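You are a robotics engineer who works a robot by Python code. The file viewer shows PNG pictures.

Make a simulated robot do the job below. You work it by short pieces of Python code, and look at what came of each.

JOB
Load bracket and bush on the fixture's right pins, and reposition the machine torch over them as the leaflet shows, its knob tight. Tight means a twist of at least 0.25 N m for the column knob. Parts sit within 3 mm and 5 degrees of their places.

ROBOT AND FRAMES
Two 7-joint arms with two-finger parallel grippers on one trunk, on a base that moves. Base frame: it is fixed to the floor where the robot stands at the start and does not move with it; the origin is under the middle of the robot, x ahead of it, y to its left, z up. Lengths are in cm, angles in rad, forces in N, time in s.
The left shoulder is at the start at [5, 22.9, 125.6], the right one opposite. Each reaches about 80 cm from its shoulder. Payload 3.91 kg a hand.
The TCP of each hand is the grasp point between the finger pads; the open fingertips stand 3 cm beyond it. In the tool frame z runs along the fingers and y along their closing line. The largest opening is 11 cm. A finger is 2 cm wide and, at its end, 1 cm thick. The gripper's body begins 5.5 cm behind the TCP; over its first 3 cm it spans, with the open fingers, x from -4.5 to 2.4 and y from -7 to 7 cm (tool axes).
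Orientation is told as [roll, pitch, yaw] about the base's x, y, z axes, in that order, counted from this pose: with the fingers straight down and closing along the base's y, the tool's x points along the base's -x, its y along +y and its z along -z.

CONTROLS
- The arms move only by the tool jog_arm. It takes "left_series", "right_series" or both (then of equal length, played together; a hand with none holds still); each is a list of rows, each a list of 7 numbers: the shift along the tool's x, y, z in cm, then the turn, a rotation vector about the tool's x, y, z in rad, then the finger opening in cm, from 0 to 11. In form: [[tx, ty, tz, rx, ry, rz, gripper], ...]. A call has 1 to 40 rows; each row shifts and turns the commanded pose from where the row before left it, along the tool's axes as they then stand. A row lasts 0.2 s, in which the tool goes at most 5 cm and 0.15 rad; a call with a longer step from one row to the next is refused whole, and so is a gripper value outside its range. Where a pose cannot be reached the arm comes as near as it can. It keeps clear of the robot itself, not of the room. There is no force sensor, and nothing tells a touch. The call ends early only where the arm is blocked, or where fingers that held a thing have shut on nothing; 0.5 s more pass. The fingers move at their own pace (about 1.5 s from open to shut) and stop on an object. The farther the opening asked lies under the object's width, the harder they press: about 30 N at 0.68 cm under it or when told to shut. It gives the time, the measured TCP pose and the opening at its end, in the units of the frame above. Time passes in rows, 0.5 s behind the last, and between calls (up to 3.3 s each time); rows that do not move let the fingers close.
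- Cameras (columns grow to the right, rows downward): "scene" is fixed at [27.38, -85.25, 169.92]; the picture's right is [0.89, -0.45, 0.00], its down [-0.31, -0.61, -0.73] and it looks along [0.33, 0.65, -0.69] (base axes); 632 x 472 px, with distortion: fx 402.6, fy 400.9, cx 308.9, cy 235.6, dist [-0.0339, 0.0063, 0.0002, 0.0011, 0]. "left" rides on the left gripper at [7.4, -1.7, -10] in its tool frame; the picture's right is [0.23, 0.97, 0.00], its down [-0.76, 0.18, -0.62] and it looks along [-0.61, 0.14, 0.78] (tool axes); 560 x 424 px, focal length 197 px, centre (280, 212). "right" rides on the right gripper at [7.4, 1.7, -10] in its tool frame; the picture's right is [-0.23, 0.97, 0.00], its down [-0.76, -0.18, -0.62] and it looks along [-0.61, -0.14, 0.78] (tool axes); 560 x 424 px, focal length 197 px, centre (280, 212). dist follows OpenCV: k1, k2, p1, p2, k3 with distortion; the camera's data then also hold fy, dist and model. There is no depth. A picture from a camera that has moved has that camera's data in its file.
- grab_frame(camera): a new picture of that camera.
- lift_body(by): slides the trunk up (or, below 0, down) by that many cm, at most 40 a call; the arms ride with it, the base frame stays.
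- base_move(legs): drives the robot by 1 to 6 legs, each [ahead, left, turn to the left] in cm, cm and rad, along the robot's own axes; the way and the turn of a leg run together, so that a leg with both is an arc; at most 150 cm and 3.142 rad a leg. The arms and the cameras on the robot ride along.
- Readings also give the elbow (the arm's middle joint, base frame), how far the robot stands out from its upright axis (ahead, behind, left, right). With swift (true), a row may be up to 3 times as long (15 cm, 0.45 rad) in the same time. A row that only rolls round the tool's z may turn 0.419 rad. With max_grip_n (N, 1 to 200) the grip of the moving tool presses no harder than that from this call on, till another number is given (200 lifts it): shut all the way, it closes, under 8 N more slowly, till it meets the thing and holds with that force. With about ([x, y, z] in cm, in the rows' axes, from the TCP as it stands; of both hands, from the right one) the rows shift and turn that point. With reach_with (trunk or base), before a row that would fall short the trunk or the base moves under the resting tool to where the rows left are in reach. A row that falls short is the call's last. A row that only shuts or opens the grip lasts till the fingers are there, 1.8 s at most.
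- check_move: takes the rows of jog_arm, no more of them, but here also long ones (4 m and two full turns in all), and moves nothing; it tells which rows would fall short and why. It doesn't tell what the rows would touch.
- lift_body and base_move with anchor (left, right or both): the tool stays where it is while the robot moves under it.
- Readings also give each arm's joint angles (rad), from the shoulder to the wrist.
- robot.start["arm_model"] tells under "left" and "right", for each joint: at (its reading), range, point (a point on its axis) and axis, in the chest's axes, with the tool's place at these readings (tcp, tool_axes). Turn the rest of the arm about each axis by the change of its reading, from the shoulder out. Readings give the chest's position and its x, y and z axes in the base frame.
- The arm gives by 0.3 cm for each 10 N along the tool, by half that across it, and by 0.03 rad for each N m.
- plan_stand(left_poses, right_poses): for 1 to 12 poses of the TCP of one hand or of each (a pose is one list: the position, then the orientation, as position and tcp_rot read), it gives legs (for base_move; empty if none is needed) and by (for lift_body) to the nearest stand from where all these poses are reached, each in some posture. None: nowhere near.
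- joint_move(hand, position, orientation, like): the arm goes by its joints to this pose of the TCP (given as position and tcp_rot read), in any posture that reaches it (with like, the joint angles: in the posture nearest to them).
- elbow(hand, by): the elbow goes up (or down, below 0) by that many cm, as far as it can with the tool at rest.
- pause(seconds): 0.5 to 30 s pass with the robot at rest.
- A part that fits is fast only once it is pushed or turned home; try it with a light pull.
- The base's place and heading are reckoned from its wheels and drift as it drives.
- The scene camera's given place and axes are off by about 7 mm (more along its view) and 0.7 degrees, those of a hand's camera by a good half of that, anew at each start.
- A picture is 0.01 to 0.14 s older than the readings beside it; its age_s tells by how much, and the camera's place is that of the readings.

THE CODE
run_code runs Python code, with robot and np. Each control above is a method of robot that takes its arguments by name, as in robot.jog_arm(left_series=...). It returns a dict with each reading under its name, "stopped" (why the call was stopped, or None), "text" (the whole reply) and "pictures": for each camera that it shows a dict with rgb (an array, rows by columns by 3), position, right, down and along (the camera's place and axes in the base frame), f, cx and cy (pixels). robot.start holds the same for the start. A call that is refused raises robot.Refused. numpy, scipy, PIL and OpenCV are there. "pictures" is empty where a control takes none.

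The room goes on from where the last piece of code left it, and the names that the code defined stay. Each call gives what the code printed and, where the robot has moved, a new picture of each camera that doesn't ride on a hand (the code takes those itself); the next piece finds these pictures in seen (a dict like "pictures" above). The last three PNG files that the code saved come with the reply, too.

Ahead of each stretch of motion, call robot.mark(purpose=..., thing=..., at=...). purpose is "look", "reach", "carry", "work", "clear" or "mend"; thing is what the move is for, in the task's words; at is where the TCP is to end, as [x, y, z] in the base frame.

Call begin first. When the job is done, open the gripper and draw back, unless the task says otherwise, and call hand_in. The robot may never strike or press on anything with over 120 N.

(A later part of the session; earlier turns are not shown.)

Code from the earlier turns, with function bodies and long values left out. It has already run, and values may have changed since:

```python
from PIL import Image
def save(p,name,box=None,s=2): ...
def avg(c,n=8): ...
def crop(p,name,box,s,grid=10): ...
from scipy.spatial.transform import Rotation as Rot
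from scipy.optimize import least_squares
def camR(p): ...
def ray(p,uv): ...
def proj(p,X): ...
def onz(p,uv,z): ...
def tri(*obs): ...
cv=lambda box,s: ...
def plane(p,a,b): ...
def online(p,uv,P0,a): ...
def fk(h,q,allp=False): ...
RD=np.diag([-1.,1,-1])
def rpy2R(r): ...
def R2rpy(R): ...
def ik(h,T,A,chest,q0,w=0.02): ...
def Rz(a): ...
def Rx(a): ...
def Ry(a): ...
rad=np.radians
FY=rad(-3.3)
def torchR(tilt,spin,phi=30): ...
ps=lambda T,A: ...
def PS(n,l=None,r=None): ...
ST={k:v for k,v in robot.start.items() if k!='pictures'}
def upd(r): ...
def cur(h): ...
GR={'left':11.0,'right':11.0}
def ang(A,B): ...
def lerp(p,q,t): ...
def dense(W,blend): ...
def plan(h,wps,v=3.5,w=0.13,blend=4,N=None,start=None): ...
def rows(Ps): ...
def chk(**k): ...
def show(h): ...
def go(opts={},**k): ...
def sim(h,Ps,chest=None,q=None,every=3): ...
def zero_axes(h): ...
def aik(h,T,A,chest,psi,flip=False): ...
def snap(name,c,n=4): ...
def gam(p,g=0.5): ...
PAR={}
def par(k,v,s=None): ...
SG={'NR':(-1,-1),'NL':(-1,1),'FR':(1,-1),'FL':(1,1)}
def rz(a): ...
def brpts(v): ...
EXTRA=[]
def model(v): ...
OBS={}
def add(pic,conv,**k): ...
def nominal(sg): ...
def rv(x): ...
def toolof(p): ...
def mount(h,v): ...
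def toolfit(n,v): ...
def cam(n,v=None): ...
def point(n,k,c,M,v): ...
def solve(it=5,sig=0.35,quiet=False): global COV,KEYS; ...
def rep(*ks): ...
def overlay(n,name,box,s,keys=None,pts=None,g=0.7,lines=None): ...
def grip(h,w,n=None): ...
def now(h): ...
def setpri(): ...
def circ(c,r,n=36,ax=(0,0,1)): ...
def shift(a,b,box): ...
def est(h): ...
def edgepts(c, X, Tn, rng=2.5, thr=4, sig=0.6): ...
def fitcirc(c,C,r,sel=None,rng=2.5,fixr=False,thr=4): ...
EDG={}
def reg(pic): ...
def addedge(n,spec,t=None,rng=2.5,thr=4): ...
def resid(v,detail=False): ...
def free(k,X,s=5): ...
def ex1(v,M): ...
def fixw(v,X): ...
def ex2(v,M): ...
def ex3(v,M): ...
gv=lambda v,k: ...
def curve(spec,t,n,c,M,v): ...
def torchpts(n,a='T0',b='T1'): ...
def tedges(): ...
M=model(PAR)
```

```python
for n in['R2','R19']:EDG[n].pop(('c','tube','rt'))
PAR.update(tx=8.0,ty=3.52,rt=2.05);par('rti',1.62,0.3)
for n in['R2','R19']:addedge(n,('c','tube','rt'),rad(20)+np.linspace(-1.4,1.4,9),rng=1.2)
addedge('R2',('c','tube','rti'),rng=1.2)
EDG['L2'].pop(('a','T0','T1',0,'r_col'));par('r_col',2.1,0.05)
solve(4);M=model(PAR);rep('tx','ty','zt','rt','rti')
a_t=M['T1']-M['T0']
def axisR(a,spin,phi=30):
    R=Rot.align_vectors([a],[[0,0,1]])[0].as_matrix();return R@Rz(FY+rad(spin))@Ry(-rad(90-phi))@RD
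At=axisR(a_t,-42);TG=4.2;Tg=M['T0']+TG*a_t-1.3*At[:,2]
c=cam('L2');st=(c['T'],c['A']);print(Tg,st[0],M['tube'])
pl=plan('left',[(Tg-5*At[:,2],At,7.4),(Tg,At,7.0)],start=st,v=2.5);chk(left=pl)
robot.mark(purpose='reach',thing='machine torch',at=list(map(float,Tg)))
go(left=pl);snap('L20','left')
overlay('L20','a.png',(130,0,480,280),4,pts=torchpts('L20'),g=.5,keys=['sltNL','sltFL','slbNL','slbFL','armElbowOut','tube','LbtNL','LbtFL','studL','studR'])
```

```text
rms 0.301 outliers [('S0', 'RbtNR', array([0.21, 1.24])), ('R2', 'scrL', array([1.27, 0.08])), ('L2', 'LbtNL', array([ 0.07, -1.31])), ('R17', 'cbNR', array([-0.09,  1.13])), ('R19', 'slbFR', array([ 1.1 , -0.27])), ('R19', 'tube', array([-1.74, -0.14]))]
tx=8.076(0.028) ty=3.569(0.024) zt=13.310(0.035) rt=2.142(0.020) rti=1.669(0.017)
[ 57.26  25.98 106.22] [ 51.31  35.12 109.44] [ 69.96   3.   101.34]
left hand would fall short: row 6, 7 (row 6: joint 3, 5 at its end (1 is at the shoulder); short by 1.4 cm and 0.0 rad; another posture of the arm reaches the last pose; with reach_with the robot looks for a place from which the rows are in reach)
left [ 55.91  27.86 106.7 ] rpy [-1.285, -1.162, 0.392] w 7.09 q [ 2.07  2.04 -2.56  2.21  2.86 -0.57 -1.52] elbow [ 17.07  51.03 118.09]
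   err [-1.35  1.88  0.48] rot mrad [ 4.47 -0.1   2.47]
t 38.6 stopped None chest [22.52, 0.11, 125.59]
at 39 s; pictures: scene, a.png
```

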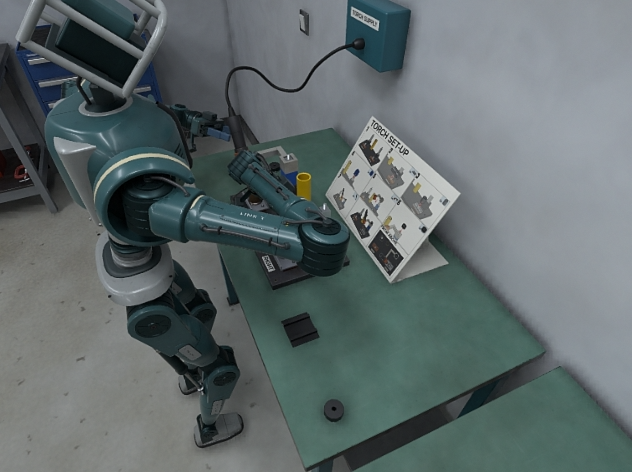

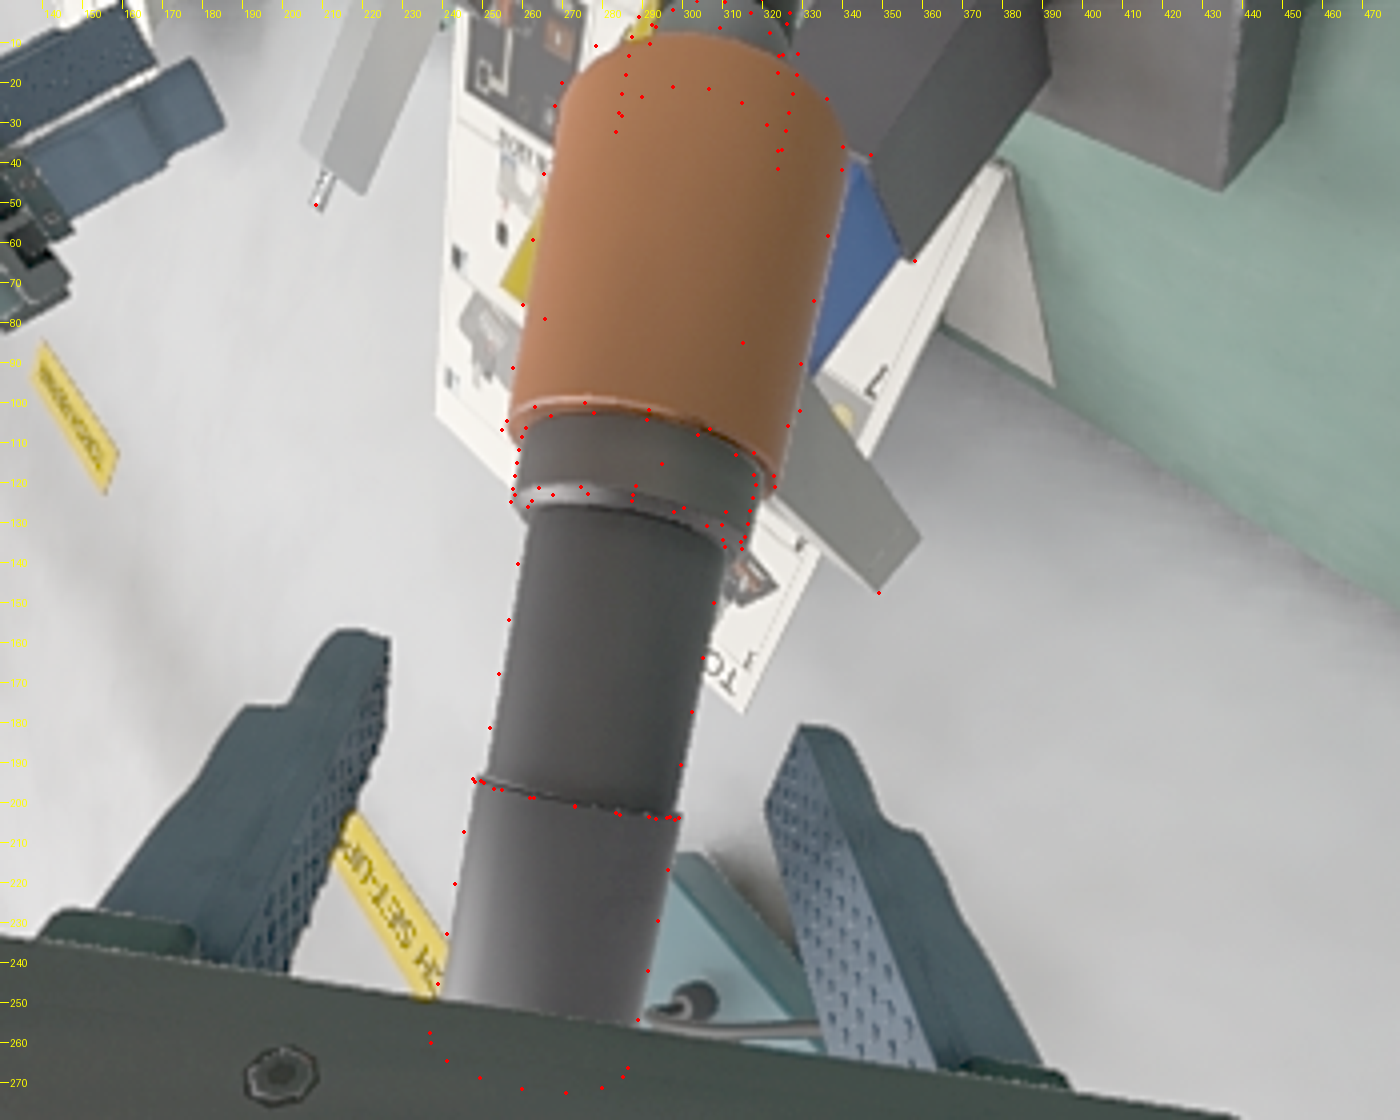

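```python
ch=ST['chest position'];T,A=est('left')
def aik_all(h,T,A,chest,psi):
    r=aik(h,T,A,chest,psi);q=r[0].copy();alt=q.copy();alt[:3]=[q[0]+np.pi,np.pi-q[1],q[2]+np.pi];alt[:3]=(alt[:3]+np.pi)%(2*np.pi)-np.pi
    return (q if q[2]<0 else alt),r[2]
for nm,TT in [('now',T),('grasp',Tg),('out',Tg+14.5*a_t)]:
    print(nm)
    for p in range(-60,91,15):
        q,E=aik_all('left',TT,At,ch,rad(p));print(p,q,E)
```

```text
now
-60 [ 2.83  2.82 -2.52  2.08  1.83 -1.35 -0.75] [18.5  32.71 97.49]
-45 [ 2.7   2.64 -2.6   2.08  1.98 -1.14 -0.83] [ 15.84  37.98 101.01]
-30 [ 2.57  2.44 -2.67  2.08  2.18 -0.94 -0.96] [ 14.59  42.95 105.58]
-15 [ 2.43  2.25 -2.71  2.08  2.44 -0.77 -1.17] [ 14.84  47.27 110.92]
0 [ 2.26  2.04 -2.7   2.08  2.8  -0.65 -1.47] [ 16.57  50.66 116.64]
15 [ 1.96  1.85 -2.56  2.08 -3.05 -0.62 -1.85] [ 19.65  52.88 122.36]
30 [ 1.05  1.71 -1.8   2.08 -2.63 -0.69 -2.21] [ 23.89  53.79 127.69]
45 [-0.22  1.79 -0.69  2.08 -2.32 -0.83 -2.47] [ 28.99  53.31 132.27]
60 [-0.61  1.98 -0.46  2.08 -2.09 -1.02 -2.64] [ 34.61  51.48 135.78]
75 [-0.8   2.18 -0.43  2.08 -1.91 -1.23 -2.75] [ 40.35  48.43 137.99]
90 [-0.95  2.38 -0.46  2.08 -1.77 -1.45 -2.81] [ 45.84  44.37 138.74]
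grasp
-60 [ 2.84  2.81 -2.6   2.08  1.79 -1.28 -0.75] [18.89 33.   97.48]
-45 [ 2.73  2.62 -2.7   2.08  1.95 -1.06 -0.82] [ 16.73  38.54 100.95]
-30 [ 2.62  2.41 -2.77  2.08  2.15 -0.85 -0.95] [ 15.97  43.66 105.47]
-15 [ 2.51  2.2  -2.83  2.08  2.43 -0.68 -1.17] [ 16.66  48.03 110.74]
0 [ 2.38  1.99 -2.85  2.08  2.84 -0.57 -1.51] [ 18.75  51.35 116.39]
15 [ 2.15  1.78 -2.77  2.08 -2.95 -0.55 -1.95] [ 22.1   53.39 122.04]
30 [ 0.54  1.64 -1.31  2.08 -2.51 -0.65 -2.32] [ 26.49  54.01 127.31]
45 [-0.58  1.81 -0.34  2.08 -2.2  -0.81 -2.57] [ 31.6   53.16 131.83]
60 [-0.78  2.03 -0.29  2.08 -1.98 -1.01 -2.71] [ 37.1   50.91 135.3 ]
75 [-0.9   2.24 -0.32  2.08 -1.82 -1.23 -2.79] [ 42.61  47.42 137.48]
90 [-1.01  2.45 -0.38  2.08 -1.68 -1.45 -2.84] [ 47.75  42.91 138.23]
out
-60 [ 3.03  2.51 -2.36  2.04  1.99 -1.41 -0.41] [ 24.71  41.35 100.68]
-45 [ 2.83  2.35 -2.37  2.04  2.15 -1.21 -0.52] [ 20.72  45.03 104.77]
-30 [ 2.58  2.2  -2.32  2.04  2.35 -1.03 -0.68] [ 17.86  48.13 110.09]
-15 [ 2.26  2.06 -2.2   2.04  2.61 -0.89 -0.9 ] [ 16.33  50.45 116.29]
0 [ 1.8   1.95 -1.92  2.04  2.93 -0.81 -1.18] [ 16.22  51.82 122.94]
15 [ 1.19  1.92 -1.49  2.04 -3.   -0.8  -1.49] [ 17.56  52.16 129.59]
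30 [ 0.62  1.99 -1.1   2.04 -2.67 -0.87 -1.79] [ 20.24  51.43 135.79]
45 [ 0.22  2.11 -0.88  2.04 -2.4  -1.   -2.02] [ 24.09  49.69 141.11]
60 [-0.07  2.26 -0.79  2.04 -2.19 -1.17 -2.19] [ 28.84  47.06 145.2 ]
75 [-0.29  2.41 -0.77  2.04 -2.02 -1.36 -2.31] [ 34.16  43.72 147.77]
90 [-0.49  2.57 -0.8   2.04 -1.88 -1.57 -2.39] [ 39.7   39.89 148.64]
at 39 s; pictures: none, as the robot has not moved
```

```python
def ok(**k):
    r=robot.check_move(**{h+'_series':rows(p) for h,p in k.items()});return r['text']
st=est('left');GR['left']=7.1;tb=M['tube'].copy();TIP=-12.6
def torchway(spin,phi,TG,spin2,dep=1.3):
    At=axisR(a_t,spin,phi);Tg=M['T0']+TG*a_t-dep*At[:,2];Av=axisR([0,0,1.],spin2,phi)
    tipT=At.T@(M['T0']+TIP*a_t-Tg)
    I=lambda s:lerp((Tg,At,0),(Tg,Av,0),s)[1]
    W=[(Tg+15*a_t,At)]+[(np.array(X)-I(s)@tipT,I(s)) for X,s in [((61,18,106.3),0.3),((66,7.5,105.8),0.78),(np.r_[tb[:2],103.2],1)]]
    return Tg,At,Av,W,tipT
for spin,phi,TG in [(-35,30,4.5),(-30,30,4.5),(-25,30,4.5),(-20,30,4.5),(-30,35,4.5),(-35,38,4.5),(-35,30,8),(-30,30,8)]:
    Tg,At,Av,W,tipT=torchway(spin,phi,TG,-35)
    p1=plan('left',[(Tg,At,7.1)],start=st,v=2,w=0.1);p2=plan('left',W,start=(Tg,At),blend=2,v=3)
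    print(spin,phi,TG,len(p1),len(p2),ok(left=p1+p2[1:]+[(W[-1][0]-[0,0,14.4],Av,7.1)]))
```

```text
-35 30 4.5 4 19 left hand would fall short: row 2, 3 (row 2: joint 3, 5 at its end (1 is at the shoulder); short by 1.0 cm and 0.052 rad; another posture of the arm reaches the last pose; with reach_with the robot looks for a place from which the rows are in reach)
-30 30 4.5 5 19 every row is in reach
-25 30 4.5 6 19 every row is in reach
-20 30 4.5 7 19 every row is in reach
-30 35 4.5 5 19 every row is in reach
-35 38 4.5 5 19 every row is in reach
-35 30 8 5 20 every row is in reach
-30 30 8 5 20 every row is in reach
at 39 s; pictures: scene
```

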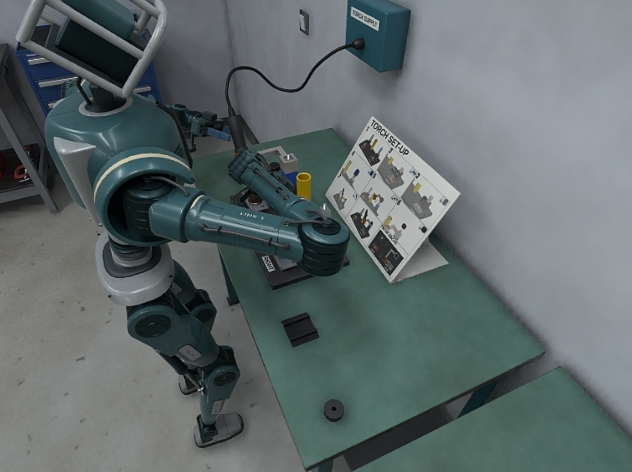

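```python
print(robot.check_move(left_series=[[0,0,0,0,0,0,7.1]])['text'])
add('L20',cv((130,0),4),cFL=(1223,191),cbFL=(1286,122),armElbowOut=(877,592),LbtFL=(911,264),studR=(314,208),RctFL=(363,196),f_pp=(800,723),f_mp=(764,808),f_pm=(391,637))
for r_n,t0,t1 in [('r_cl',-4.4,-.4),('r_g',2.2,5.5),('r_h',6.6,9.5)]:
    for sd in(-1,1):addedge('L20',('s','T0','T1',r_n,sd),np.linspace(t0,t1,5),rng=3,thr=3)
addedge('L20',('a','T0','T1','t_cl','r_cl'),np.linspace(-.7,.7,4),rng=2.5)
OBS['R19'].pop('tube');OBS['L2'].pop('LbtNL');OBS['S0'].pop('RbtNR')
setpri();solve(4);M=model(PAR);a_t=M['T1']-M['T0'];rep('T00','T01','T02','Tax','Tay','r_g','r_h','r_cl','left0','left1','left2')
st=toolfit('L20',PAR);tb=M['tube'].copy()
Tg,At,Av,W,tipT=torchway(-25,30,4.4,-35)
p1=plan('left',[(Tg,At,7.1)],start=st,v=2,w=0.1);t=ok(left=p1);print(t)
if t.startswith('every'):
    robot.mark(purpose='reach',thing='machine torch',at=list(map(float,Tg)))
    go(left=p1);snap('L21','left')
    overlay('L21','a.png',(130,0,480,280),4,pts=torchpts('L21'),g=.5,keys=['sltNL','sltFL','slbNL','slbFL','armElbowOut','tube','LbtNL','LbtFL','studL','studR'])
```

```text
every row is in reach
rms 0.299 outliers [('R2', 'scrL', array([1.29, 0.06])), ('R17', 'cbNR', array([-0.13,  1.22]))]
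T00=58.004(0.042) T01=22.739(0.042) T02=102.516(0.049) Tax=-0.013(0.002) Tay=0.558(0.002) r_g=1.804(0.008) r_h=1.950(0.010) r_cl=2.437(0.008) left0=-0.342(0.034) left1=0.262(0.024) left2=0.470(0.044)
every row is in reach
left [ 56.99  26.08 106.6 ] rpy [-1.137, -1.023, 0.504] w 7.09 q [ 1.99  2.   -2.55  2.4   2.77 -0.13 -1.29] elbow [ 17.29  51.72 119.01]
   err [-0.11  0.21  0.07] rot mrad [ 0.77 -1.99 -6.27]
t 40.0 stopped None chest [22.48, 0.04, 125.58]
at 40 s; pictures: scene, a.png
```

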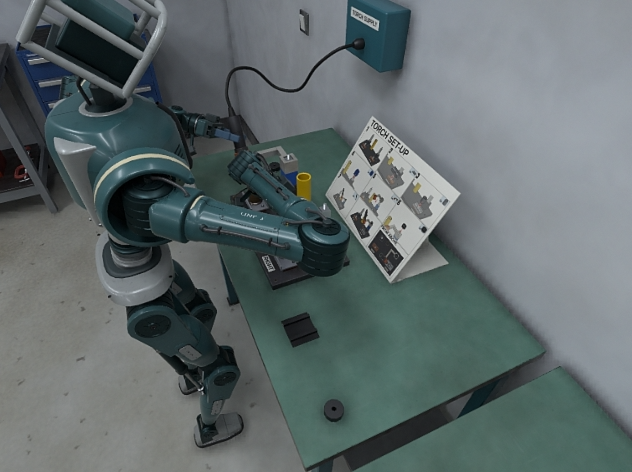

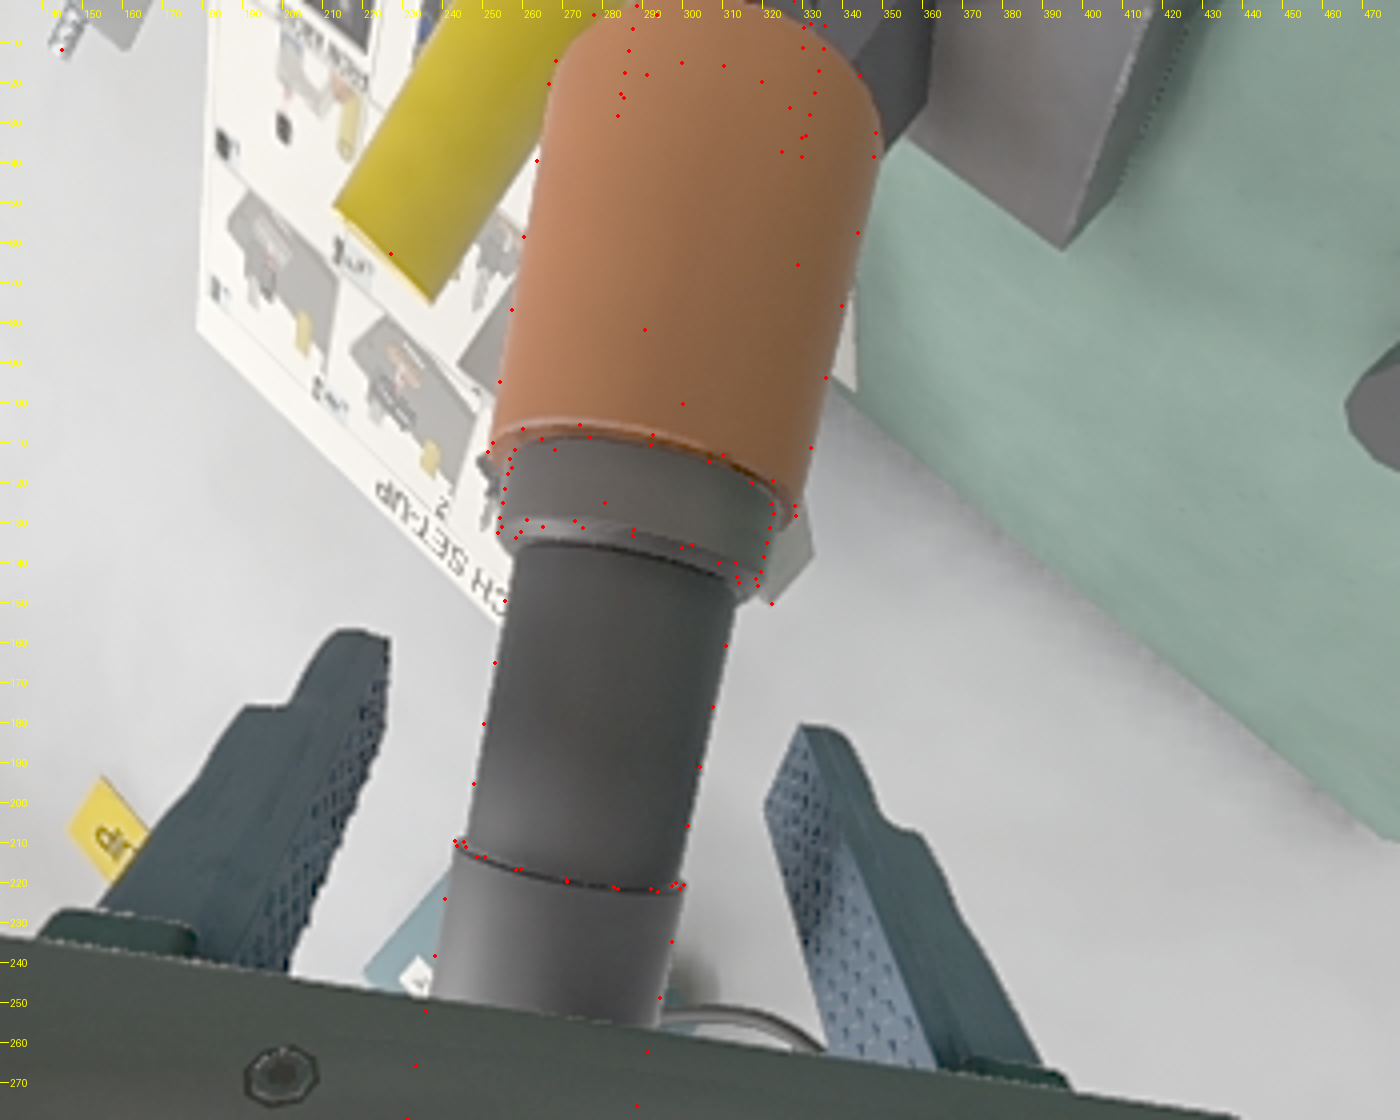

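```python
add('L21',cv((130,0),4),cFL=(1063,252),cbFL=(1111,197),armElbowOut=(770,601),tube=(382,256),studR=(58,52),RctFL=(127,52))
for r_n,t0,t1 in [('r_cl',-4.2,-.4),('r_g',2.2,5.5),('r_h',6.6,8.2)]:
    for sd in(-1,1):addedge('L21',('s','T0','T1',r_n,sd),np.linspace(t0,t1,5),rng=2.5,thr=3)
setpri();solve(4);M=model(PAR);a_t=M['T1']-M['T0'];T21,A21=toolfit('L21',PAR)
T0t=A21.T@(M['T0']-T21);att=A21.T@a_t;print('axis in tool',T0t,np.round(att,4).tolist(),T0t+4.4*att)
dy=(T0t+4.4*att)[1]
if abs(dy)<0.15:
    grip('left',0,200);snap('L22','left')
    p1=plan('left',[(T21+3.5*a_t,None)],start=(T21,A21),v=1.2);t=ok(left=p1);print(t)
    if t.startswith('every') and 3<ST['left_grip_width']<4:
        robot.mark(purpose='work',thing='machine torch',at=list(map(float,T21+15*a_t)))
        go(left=p1);snap('L23','left');snap('R23','right')
        overlay('L22','a.png',(130,0,480,280),3,pts=torchpts('L22'),g=.5,keys=['armElbowOut','tube','studR'])
        overlay('L23','b.png',(130,0,480,280),3,pts=torchpts('L23'),g=.5,keys=['armElbowOut','tube','studR'])
        print(shift(R19,R23,(485,125,555,185)))
```

```text
rms 0.314 outliers [('R2', 'scrL', array([1.32, 0.07])), ('R2', 'studL', array([0.83, 1.11])), ('R17', 'cbNR', array([-0.16,  1.28]))]
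axis in tool [ 3.86 -0.05  3.64] [-0.8644, -0.0001, -0.5028] [ 0.05 -0.05  1.43]
left [ 56.98  26.06 106.57] rpy [-1.144, -1.019, 0.512] w 3.63 q [ 2.    2.   -2.55  2.4   2.77 -0.13 -1.29] elbow [ 17.16  51.41 118.99]
t 41.2 None
every row is in reach
left [ 57.3   27.11 108.8 ] rpy [-1.112, -1.013, 0.475] w 3.66 q [ 1.87  2.01 -2.34  2.41  2.59 -0.19 -1.02] elbow [ 17.01  51.28 120.45]
   err [ 0.21 -0.77 -0.76] rot mrad [ 6.29 13.05 -9.52]
t 42.6 stopped None chest [22.75, -0.09, 125.48]
[2.92 0.08]
at 43 s; pictures: scene, a.png, b.png
```

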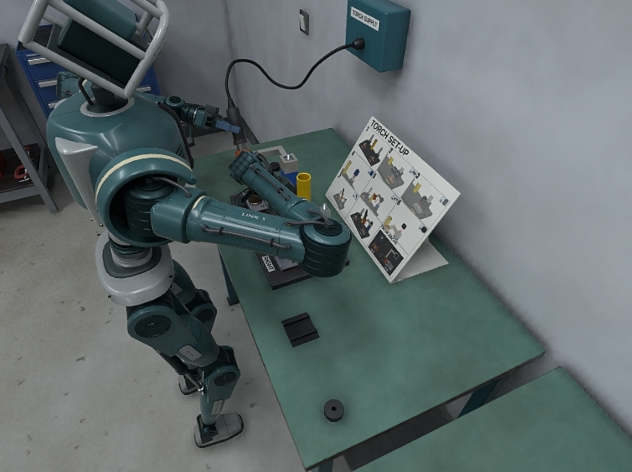

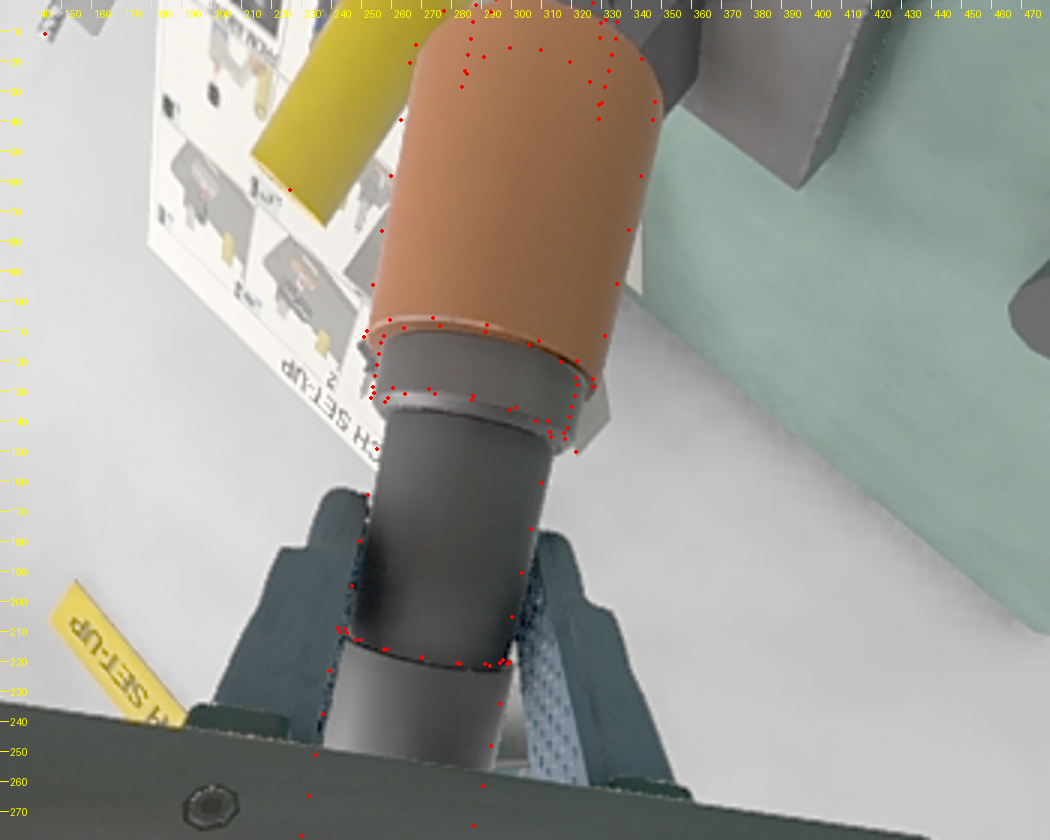

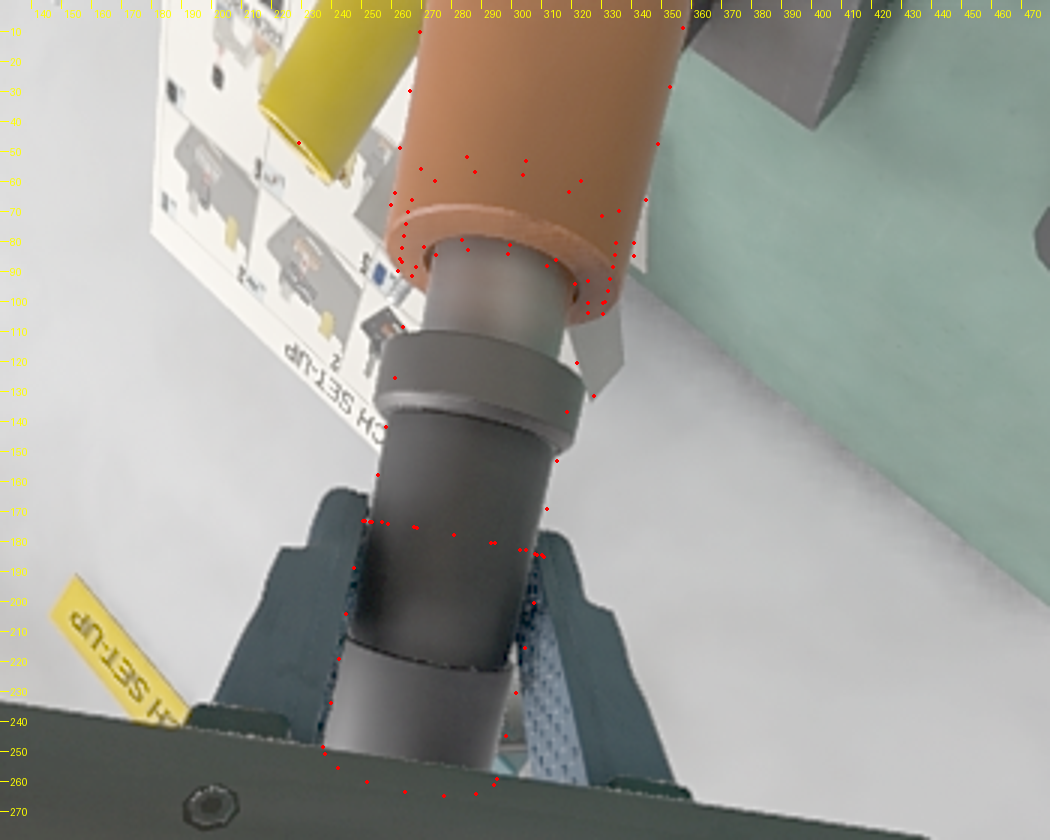

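```python
snap('L24','left');snap('R24','right');snap('S24','scene')
print(toolof(L23)[0],toolof(L24)[0],shift(L23,L24,(255,50,340,95)),shift(L23,L24,(205,10,260,70)))
ks=['armElbowOut','tube','studR','studL','sltNR','sltFR','slbNR','slbFR','spbNR','spbFR','LbtNR','LbtFR','LbbNR','LbbFR','sltFL','sltNL']
overlay('L24','a.png',(200,0,420,260),4.5,g=.5,keys=ks)
overlay('R24','b.png',(370,10,560,200),7,keys=ks)
a=np.hstack([gam(S19,.6)[100:200,215:315],gam(S24,.6)[100:200,215:315]]);save(a,'c.png',None,7)
```

```text
[ 57.35  27.16 108.81] [ 57.35  27.16 108.81] [ 0.04 -0.01] [-0.01 -0.03]
at 43 s; pictures: a.png, b.png, c.png
```

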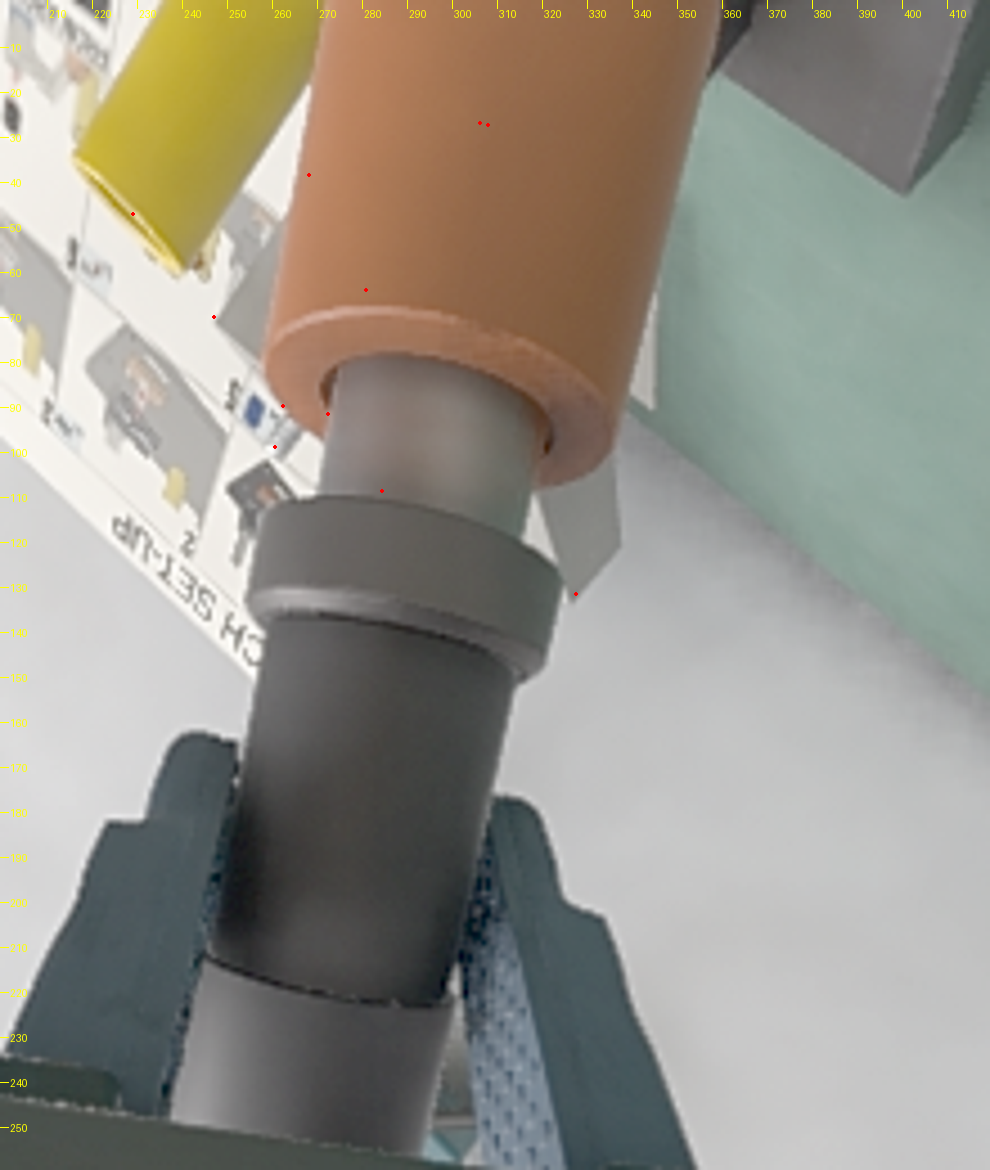

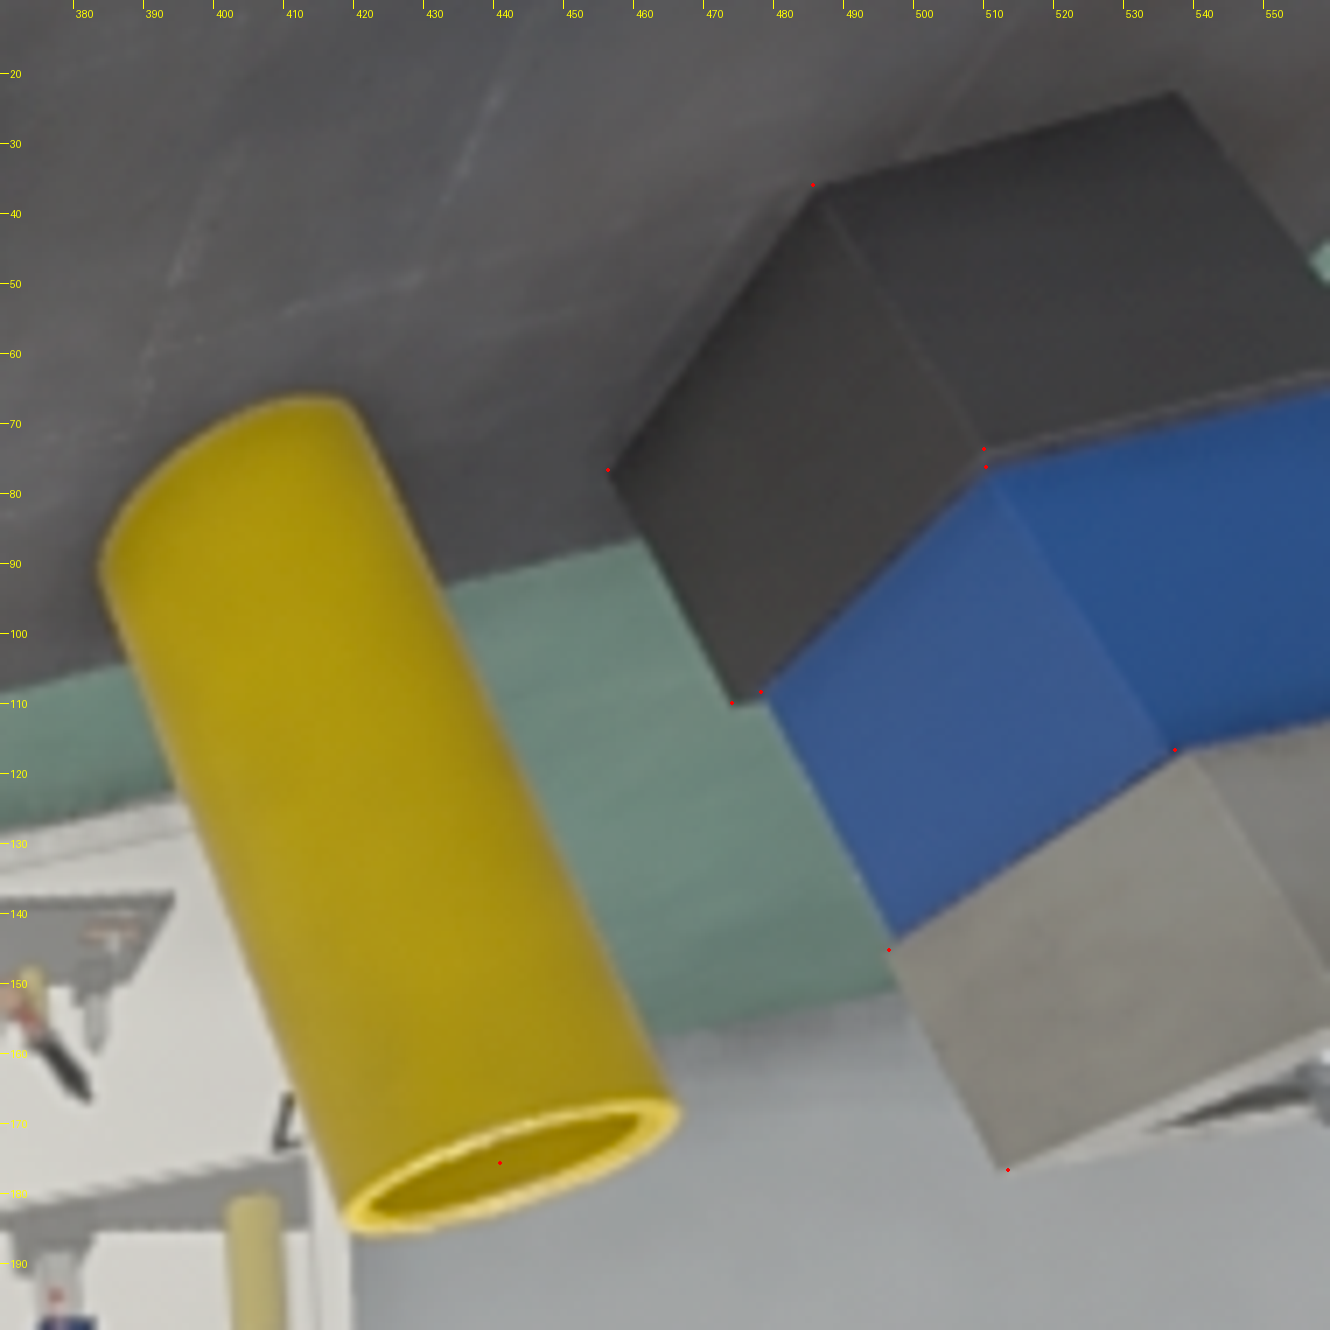

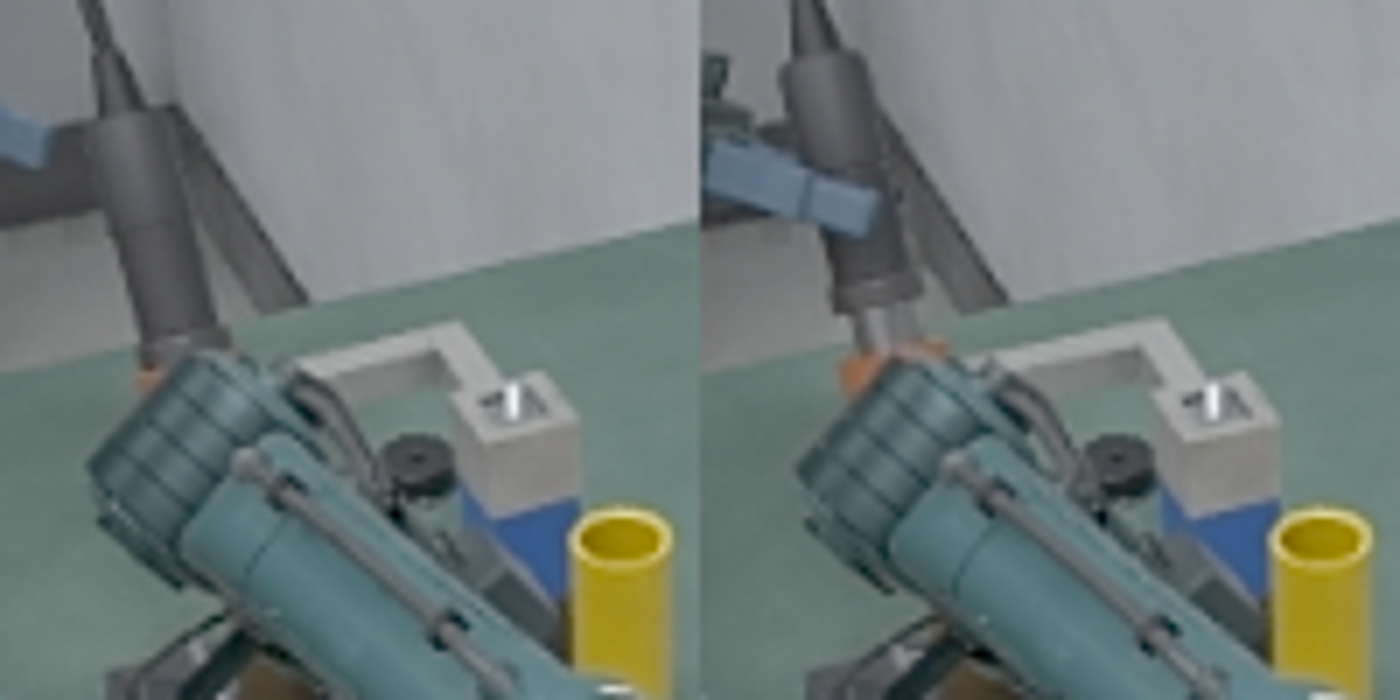

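```python
add('L24',cv((200,0),4.5),cFL=(907,197),tube=(128,214))
add('L24',cv((130,0),3),cbFL=(853,83))
setpri();solve(3);M=model(PAR)
def localfit(x0,sig,Mfun,pts,edges,iters=3,rng=3):
    # Mfun(x)->dict of points ; pts: [(pic,key,uv)], edges: [(pic,spec,t)]
    x=np.array(x0,float);C={n:cam(n) for n in set([p[0] for p in pts]+[e[0] for e in edges])}
    for it in range(iters):
        Mx=Mfun(x);E=[]
        for n,spec,t in edges:
            t=np.array(t);X=curve(spec,t,n,C[n],Mx,PAR);Tn=curve(spec,t+1e-3,n,C[n],Mx,PAR)-X;Tn/=np.linalg.norm(Tn,axis=1)[:,None]
            e=edgepts(C[n],X,Tn,rng if it==0 else min(rng,2),3)
            if e:E.append((n,spec,t[[k[0] for k in e]],np.array([k[1] for k in e]),np.array([k[2] for k in e])))
        def f(x):
            Mx=Mfun(x);o=[(x-x0)/sig*0.35]
            for n,k,uv in pts:o.append(proj(C[n],Mx[k])[0]-uv)
            for n,spec,t,u,nn in E:o.append(((proj(C[n],curve(spec,t,n,C[n],Mx,PAR))-u)*nn).sum(1))
            return np.concatenate(o)
        s=least_squares(f,x,loss='soft_l1',f_scale=0.6,x_scale=np.array(sig));x=s.x
    sd=0.35*np.sqrt(np.diag(np.linalg.inv(s.jac.T@s.jac)));print('fit',np.round(x,4).tolist(),'sd',np.round(sd,4).tolist(),'med',np.median(np.abs(s.fun[len(x):])).round(2),'max',np.abs(s.fun[len(x):]).max().round(2),len(s.fun));return x
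SC=(M['sltNR']+M['slbFL'])/2
def Mh(x):
    R=rv(x[3:]);return {k:R@(M[k]-SC)+SC+x[:3] for k in ['T0','T1','armElbowOut','sltNR']}
c_=cv((200,0),4.5)
pts=[('L24','armElbowOut',c_(572,603)),('L24','sltNR',c_(216,322))]
x=localfit(np.zeros(6),np.array([.08,.08,.08,.04,.04,.04]),Mh,pts+[('L24','T0',c_(438,400))],[],1)
ed=[('L24',('s','T0','T1','r_cl',sd),np.linspace(-3.3,-.4,7)) for sd in(-1,1)]+[('L24',('a','T0','T1',0,2.4),np.r_[np.linspace(-2.1,-1.6,3),np.linspace(1.6,2.1,3),np.linspace(-1,1,5)])]
x_=x.copy();Mh2=lambda y:Mh(y+x_)
y=localfit(np.zeros(6),np.array([.08,.08,.08,.04,.04,.04]),Mh2,pts,ed)
H=Mh2(y);print(x+y,H['T0']-M['T0'],np.round(H['T1']-H['T0'],4).tolist(),np.round(a_t,4).tolist())
T24,A24=toolfit('L24',PAR)
def torchfit(n,T0t,att,extra=[],rng=3):
    T,A=toolfit(n,PAR)
    def Mt(x):
        p=T+A@(T0t+x[:3]);a=A@rv([0,x[3],0])@rv(np.cross(att,[0,1,0])*x[4])@att;return {'T0':p,'T1':p+a}
    ed=[(n,('s','T0','T1',r,sd),np.linspace(t0,t1,k)) for sd in(-1,1) for r,t0,t1,k in[('r_g',1.8,2.8,4),('r_h',6.5,8,4)]]+[(n,('a','T0','T1',6.0,'r_g'),np.linspace(-1,1,6))]
    x=localfit(np.zeros(5),np.array([.3,.1,.3,.05,.02]),Mt,[],ed+extra,rng=rng);m=Mt(x);return A.T@(m['T0']-T),A.T@(m['T1']-m['T0'])
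print(T24,np.round(A24@att,4).tolist(),T24+A24@T0t-H['T0'])
print(shift(L22,L24,(262,125,315,145)),shift(L22,L24,(250,205,295,235)),shift(L21,L22,(250,125,325,150)),shift(L21,L22,(250,205,295,235)))
```

```text
rms 0.315 outliers [('R2', 'scrL', array([1.34, 0.07])), ('R2', 'studL', array([0.85, 1.11])), ('R17', 'cbNR', array([-0.14,  1.18]))]
fit [0.0984, 0.0592, 0.0331, 0.0185, 0.0126, -0.0035] sd [0.072, 0.0508, 0.0345, 0.0041, 0.0036, 0.0024] med 0.07 max 0.22 12
fit [-0.0348, 0.0486, 0.0122, 0.0047, 0.0065, -0.0074] sd [0.0327, 0.0306, 0.0307, 0.0034, 0.003, 0.0021] med 0.29 max 1.02 34
[ 0.06  0.11  0.05  0.02  0.02 -0.01] [0.22 0.18 0.5 ] [0.0385, 0.5093, 0.8597] [0.0166, 0.5292, 0.8483]
[ 57.38  27.14 108.78] [0.0312, 0.5229, 0.8519] [0.06 0.95 1.65]
[0.1  0.03] [ 0.22 -0.2 ] [0.3  0.61] [3.03 1.64]
at 43 s; pictures: none, as the robot has not moved
```

```python
a2=np.array([0.034,0.515,0.8565]);a2/=np.linalg.norm(a2);P2=M['T0']+[0.2,0.16,0.45]
A2=Rot.align_vectors([a2],[A21@att])[0].as_matrix()@A21
onax=lambda t:P2+t*a2-A2@T0t
print(onax(1.95),T24)
p1=plan('left',[(onax(3.0),A2),(onax(5.2),A2)],start=(T21+3.5*a_t,A21),v=0.7,w=0.02,blend=0.2);t=ok(left=p1);print(t,len(p1))
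if t.startswith('every'):
    go(left=p1);snap('L25','left')
    overlay('L25','a.png',(130,0,480,280),3,g=.5,keys=ks)
```

```text
[ 57.38  27.13 108.78] [ 57.38  27.14 108.78]
every row is in reach 7
left [ 57.48  28.78 111.19] rpy [-1.094, -1.008, 0.457] w 3.63 q [ 1.77  2.02 -2.13  2.41  2.52 -0.26 -0.84] elbow [ 15.96  51.56 122.13]
   err [-0.01 -0.03 -0.38] rot mrad [-3.83  7.24 -2.72]
t 44.1 stopped None chest [22.5, 0.08, 125.57]
at 44 s; pictures: scene, a.png
```

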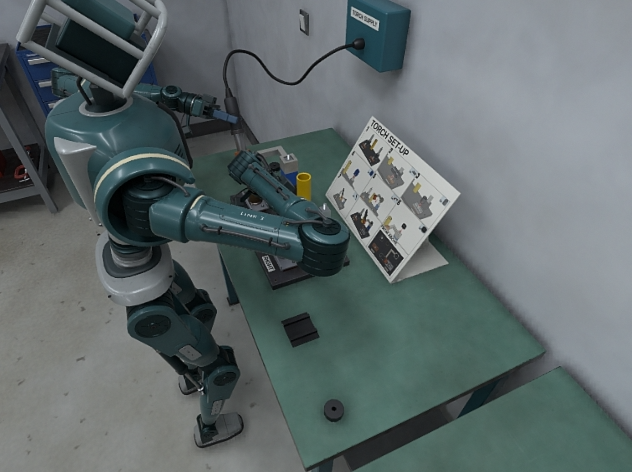

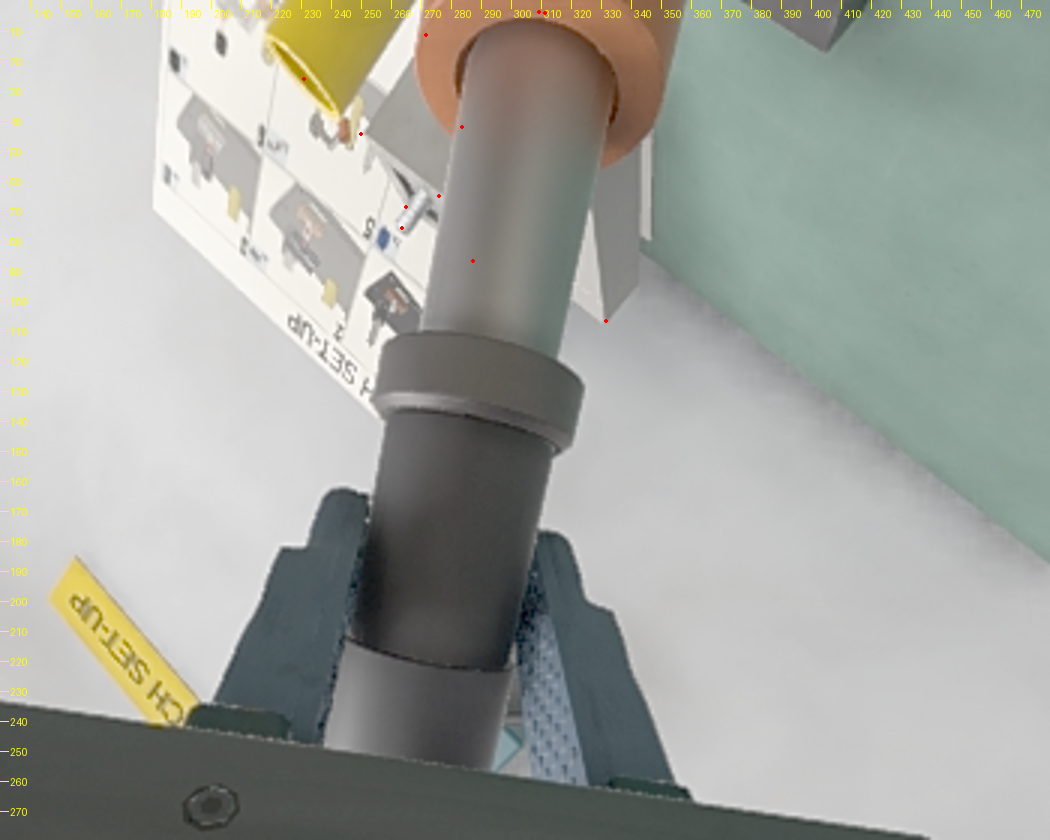

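```python
st=est('left');tipT=T0t+TIP*att
Av0=axisR([0,0,1.],-35);Av=Rot.align_vectors([[0,0,1]],[Av0@att])[0].as_matrix()@Av0
I=lambda s:lerp((st[0],st[1],0),(st[0],Av,0),s)[1]
am=(a2+a_t)/2
W=[(st[0]+10.5*am,None)]+[(np.array(X)-I(s)@tipT,I(s)) for X,s in [((61,18.5,107),0.3),((66,7.5,106.3),0.78),(np.r_[tb[:2],103.0],1)]]
p1=plan('left',W,start=st,blend=2,v=2.2,w=0.09);t=ok(left=p1+[(W[-1][0]-[0,0,14.4],Av,0)]);print(t,len(p1))
if t.startswith('every'):
    robot.mark(purpose='carry',thing='machine torch',at=list(map(float,W[-1][0]-[0,0,14.2])))
    go(left=p1);snap('L26','left');snap('R26','right');snap('S26','scene')
    T,A=est('left');Mt={'T0':T+A@T0t,'T1':T+A@(T0t+att)};print(T+A@tipT,A@att)
    def tp(n,Mt):
        c=cam(n);X=[]
        for r,t0,t1 in [(2.1,0,1.1),('r_g',1.1,6),('r_h',6,11),(1.5,-5.5,0),('r_n',-11,-6.5),(0.6,-12.6,-12.5)]:
            for sd in(-1,1):X.append(curve(('s','T0','T1',r,sd),np.linspace(t0,t1,5),n,c,Mt,PAR))
        return np.vstack(X)
    overlay('R26','a.png',(380,120,520,260),7,pts=np.vstack([tp('R26',Mt),circ(M['tube'],2.14,18)]))
    overlay('S26','b.png',(260,70,350,200),9,pts=np.vstack([tp('S26',Mt),circ(M['tube'],2.14,18)]))
    save(L26,'c.png')
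```

```text
every row is in reach 23
left [ 68.95   4.   120.99] rpy [0.003, -1.052, -0.665] w 3.63 q [ 1.32  0.72 -1.12  2.24  0.84 -1.16  0.84] elbow [ 51.44  41.95 120.31]
   err [-0.12  0.2   0.22] rot mrad [-3.69 -7.28  6.06]
t 49.0 stopped None chest [22.46, 0.18, 125.67]
[ 69.95   3.16 103.24] [-0.01  0.    1.  ]
at 49 s; pictures: scene, a.png, b.png, c.png
```

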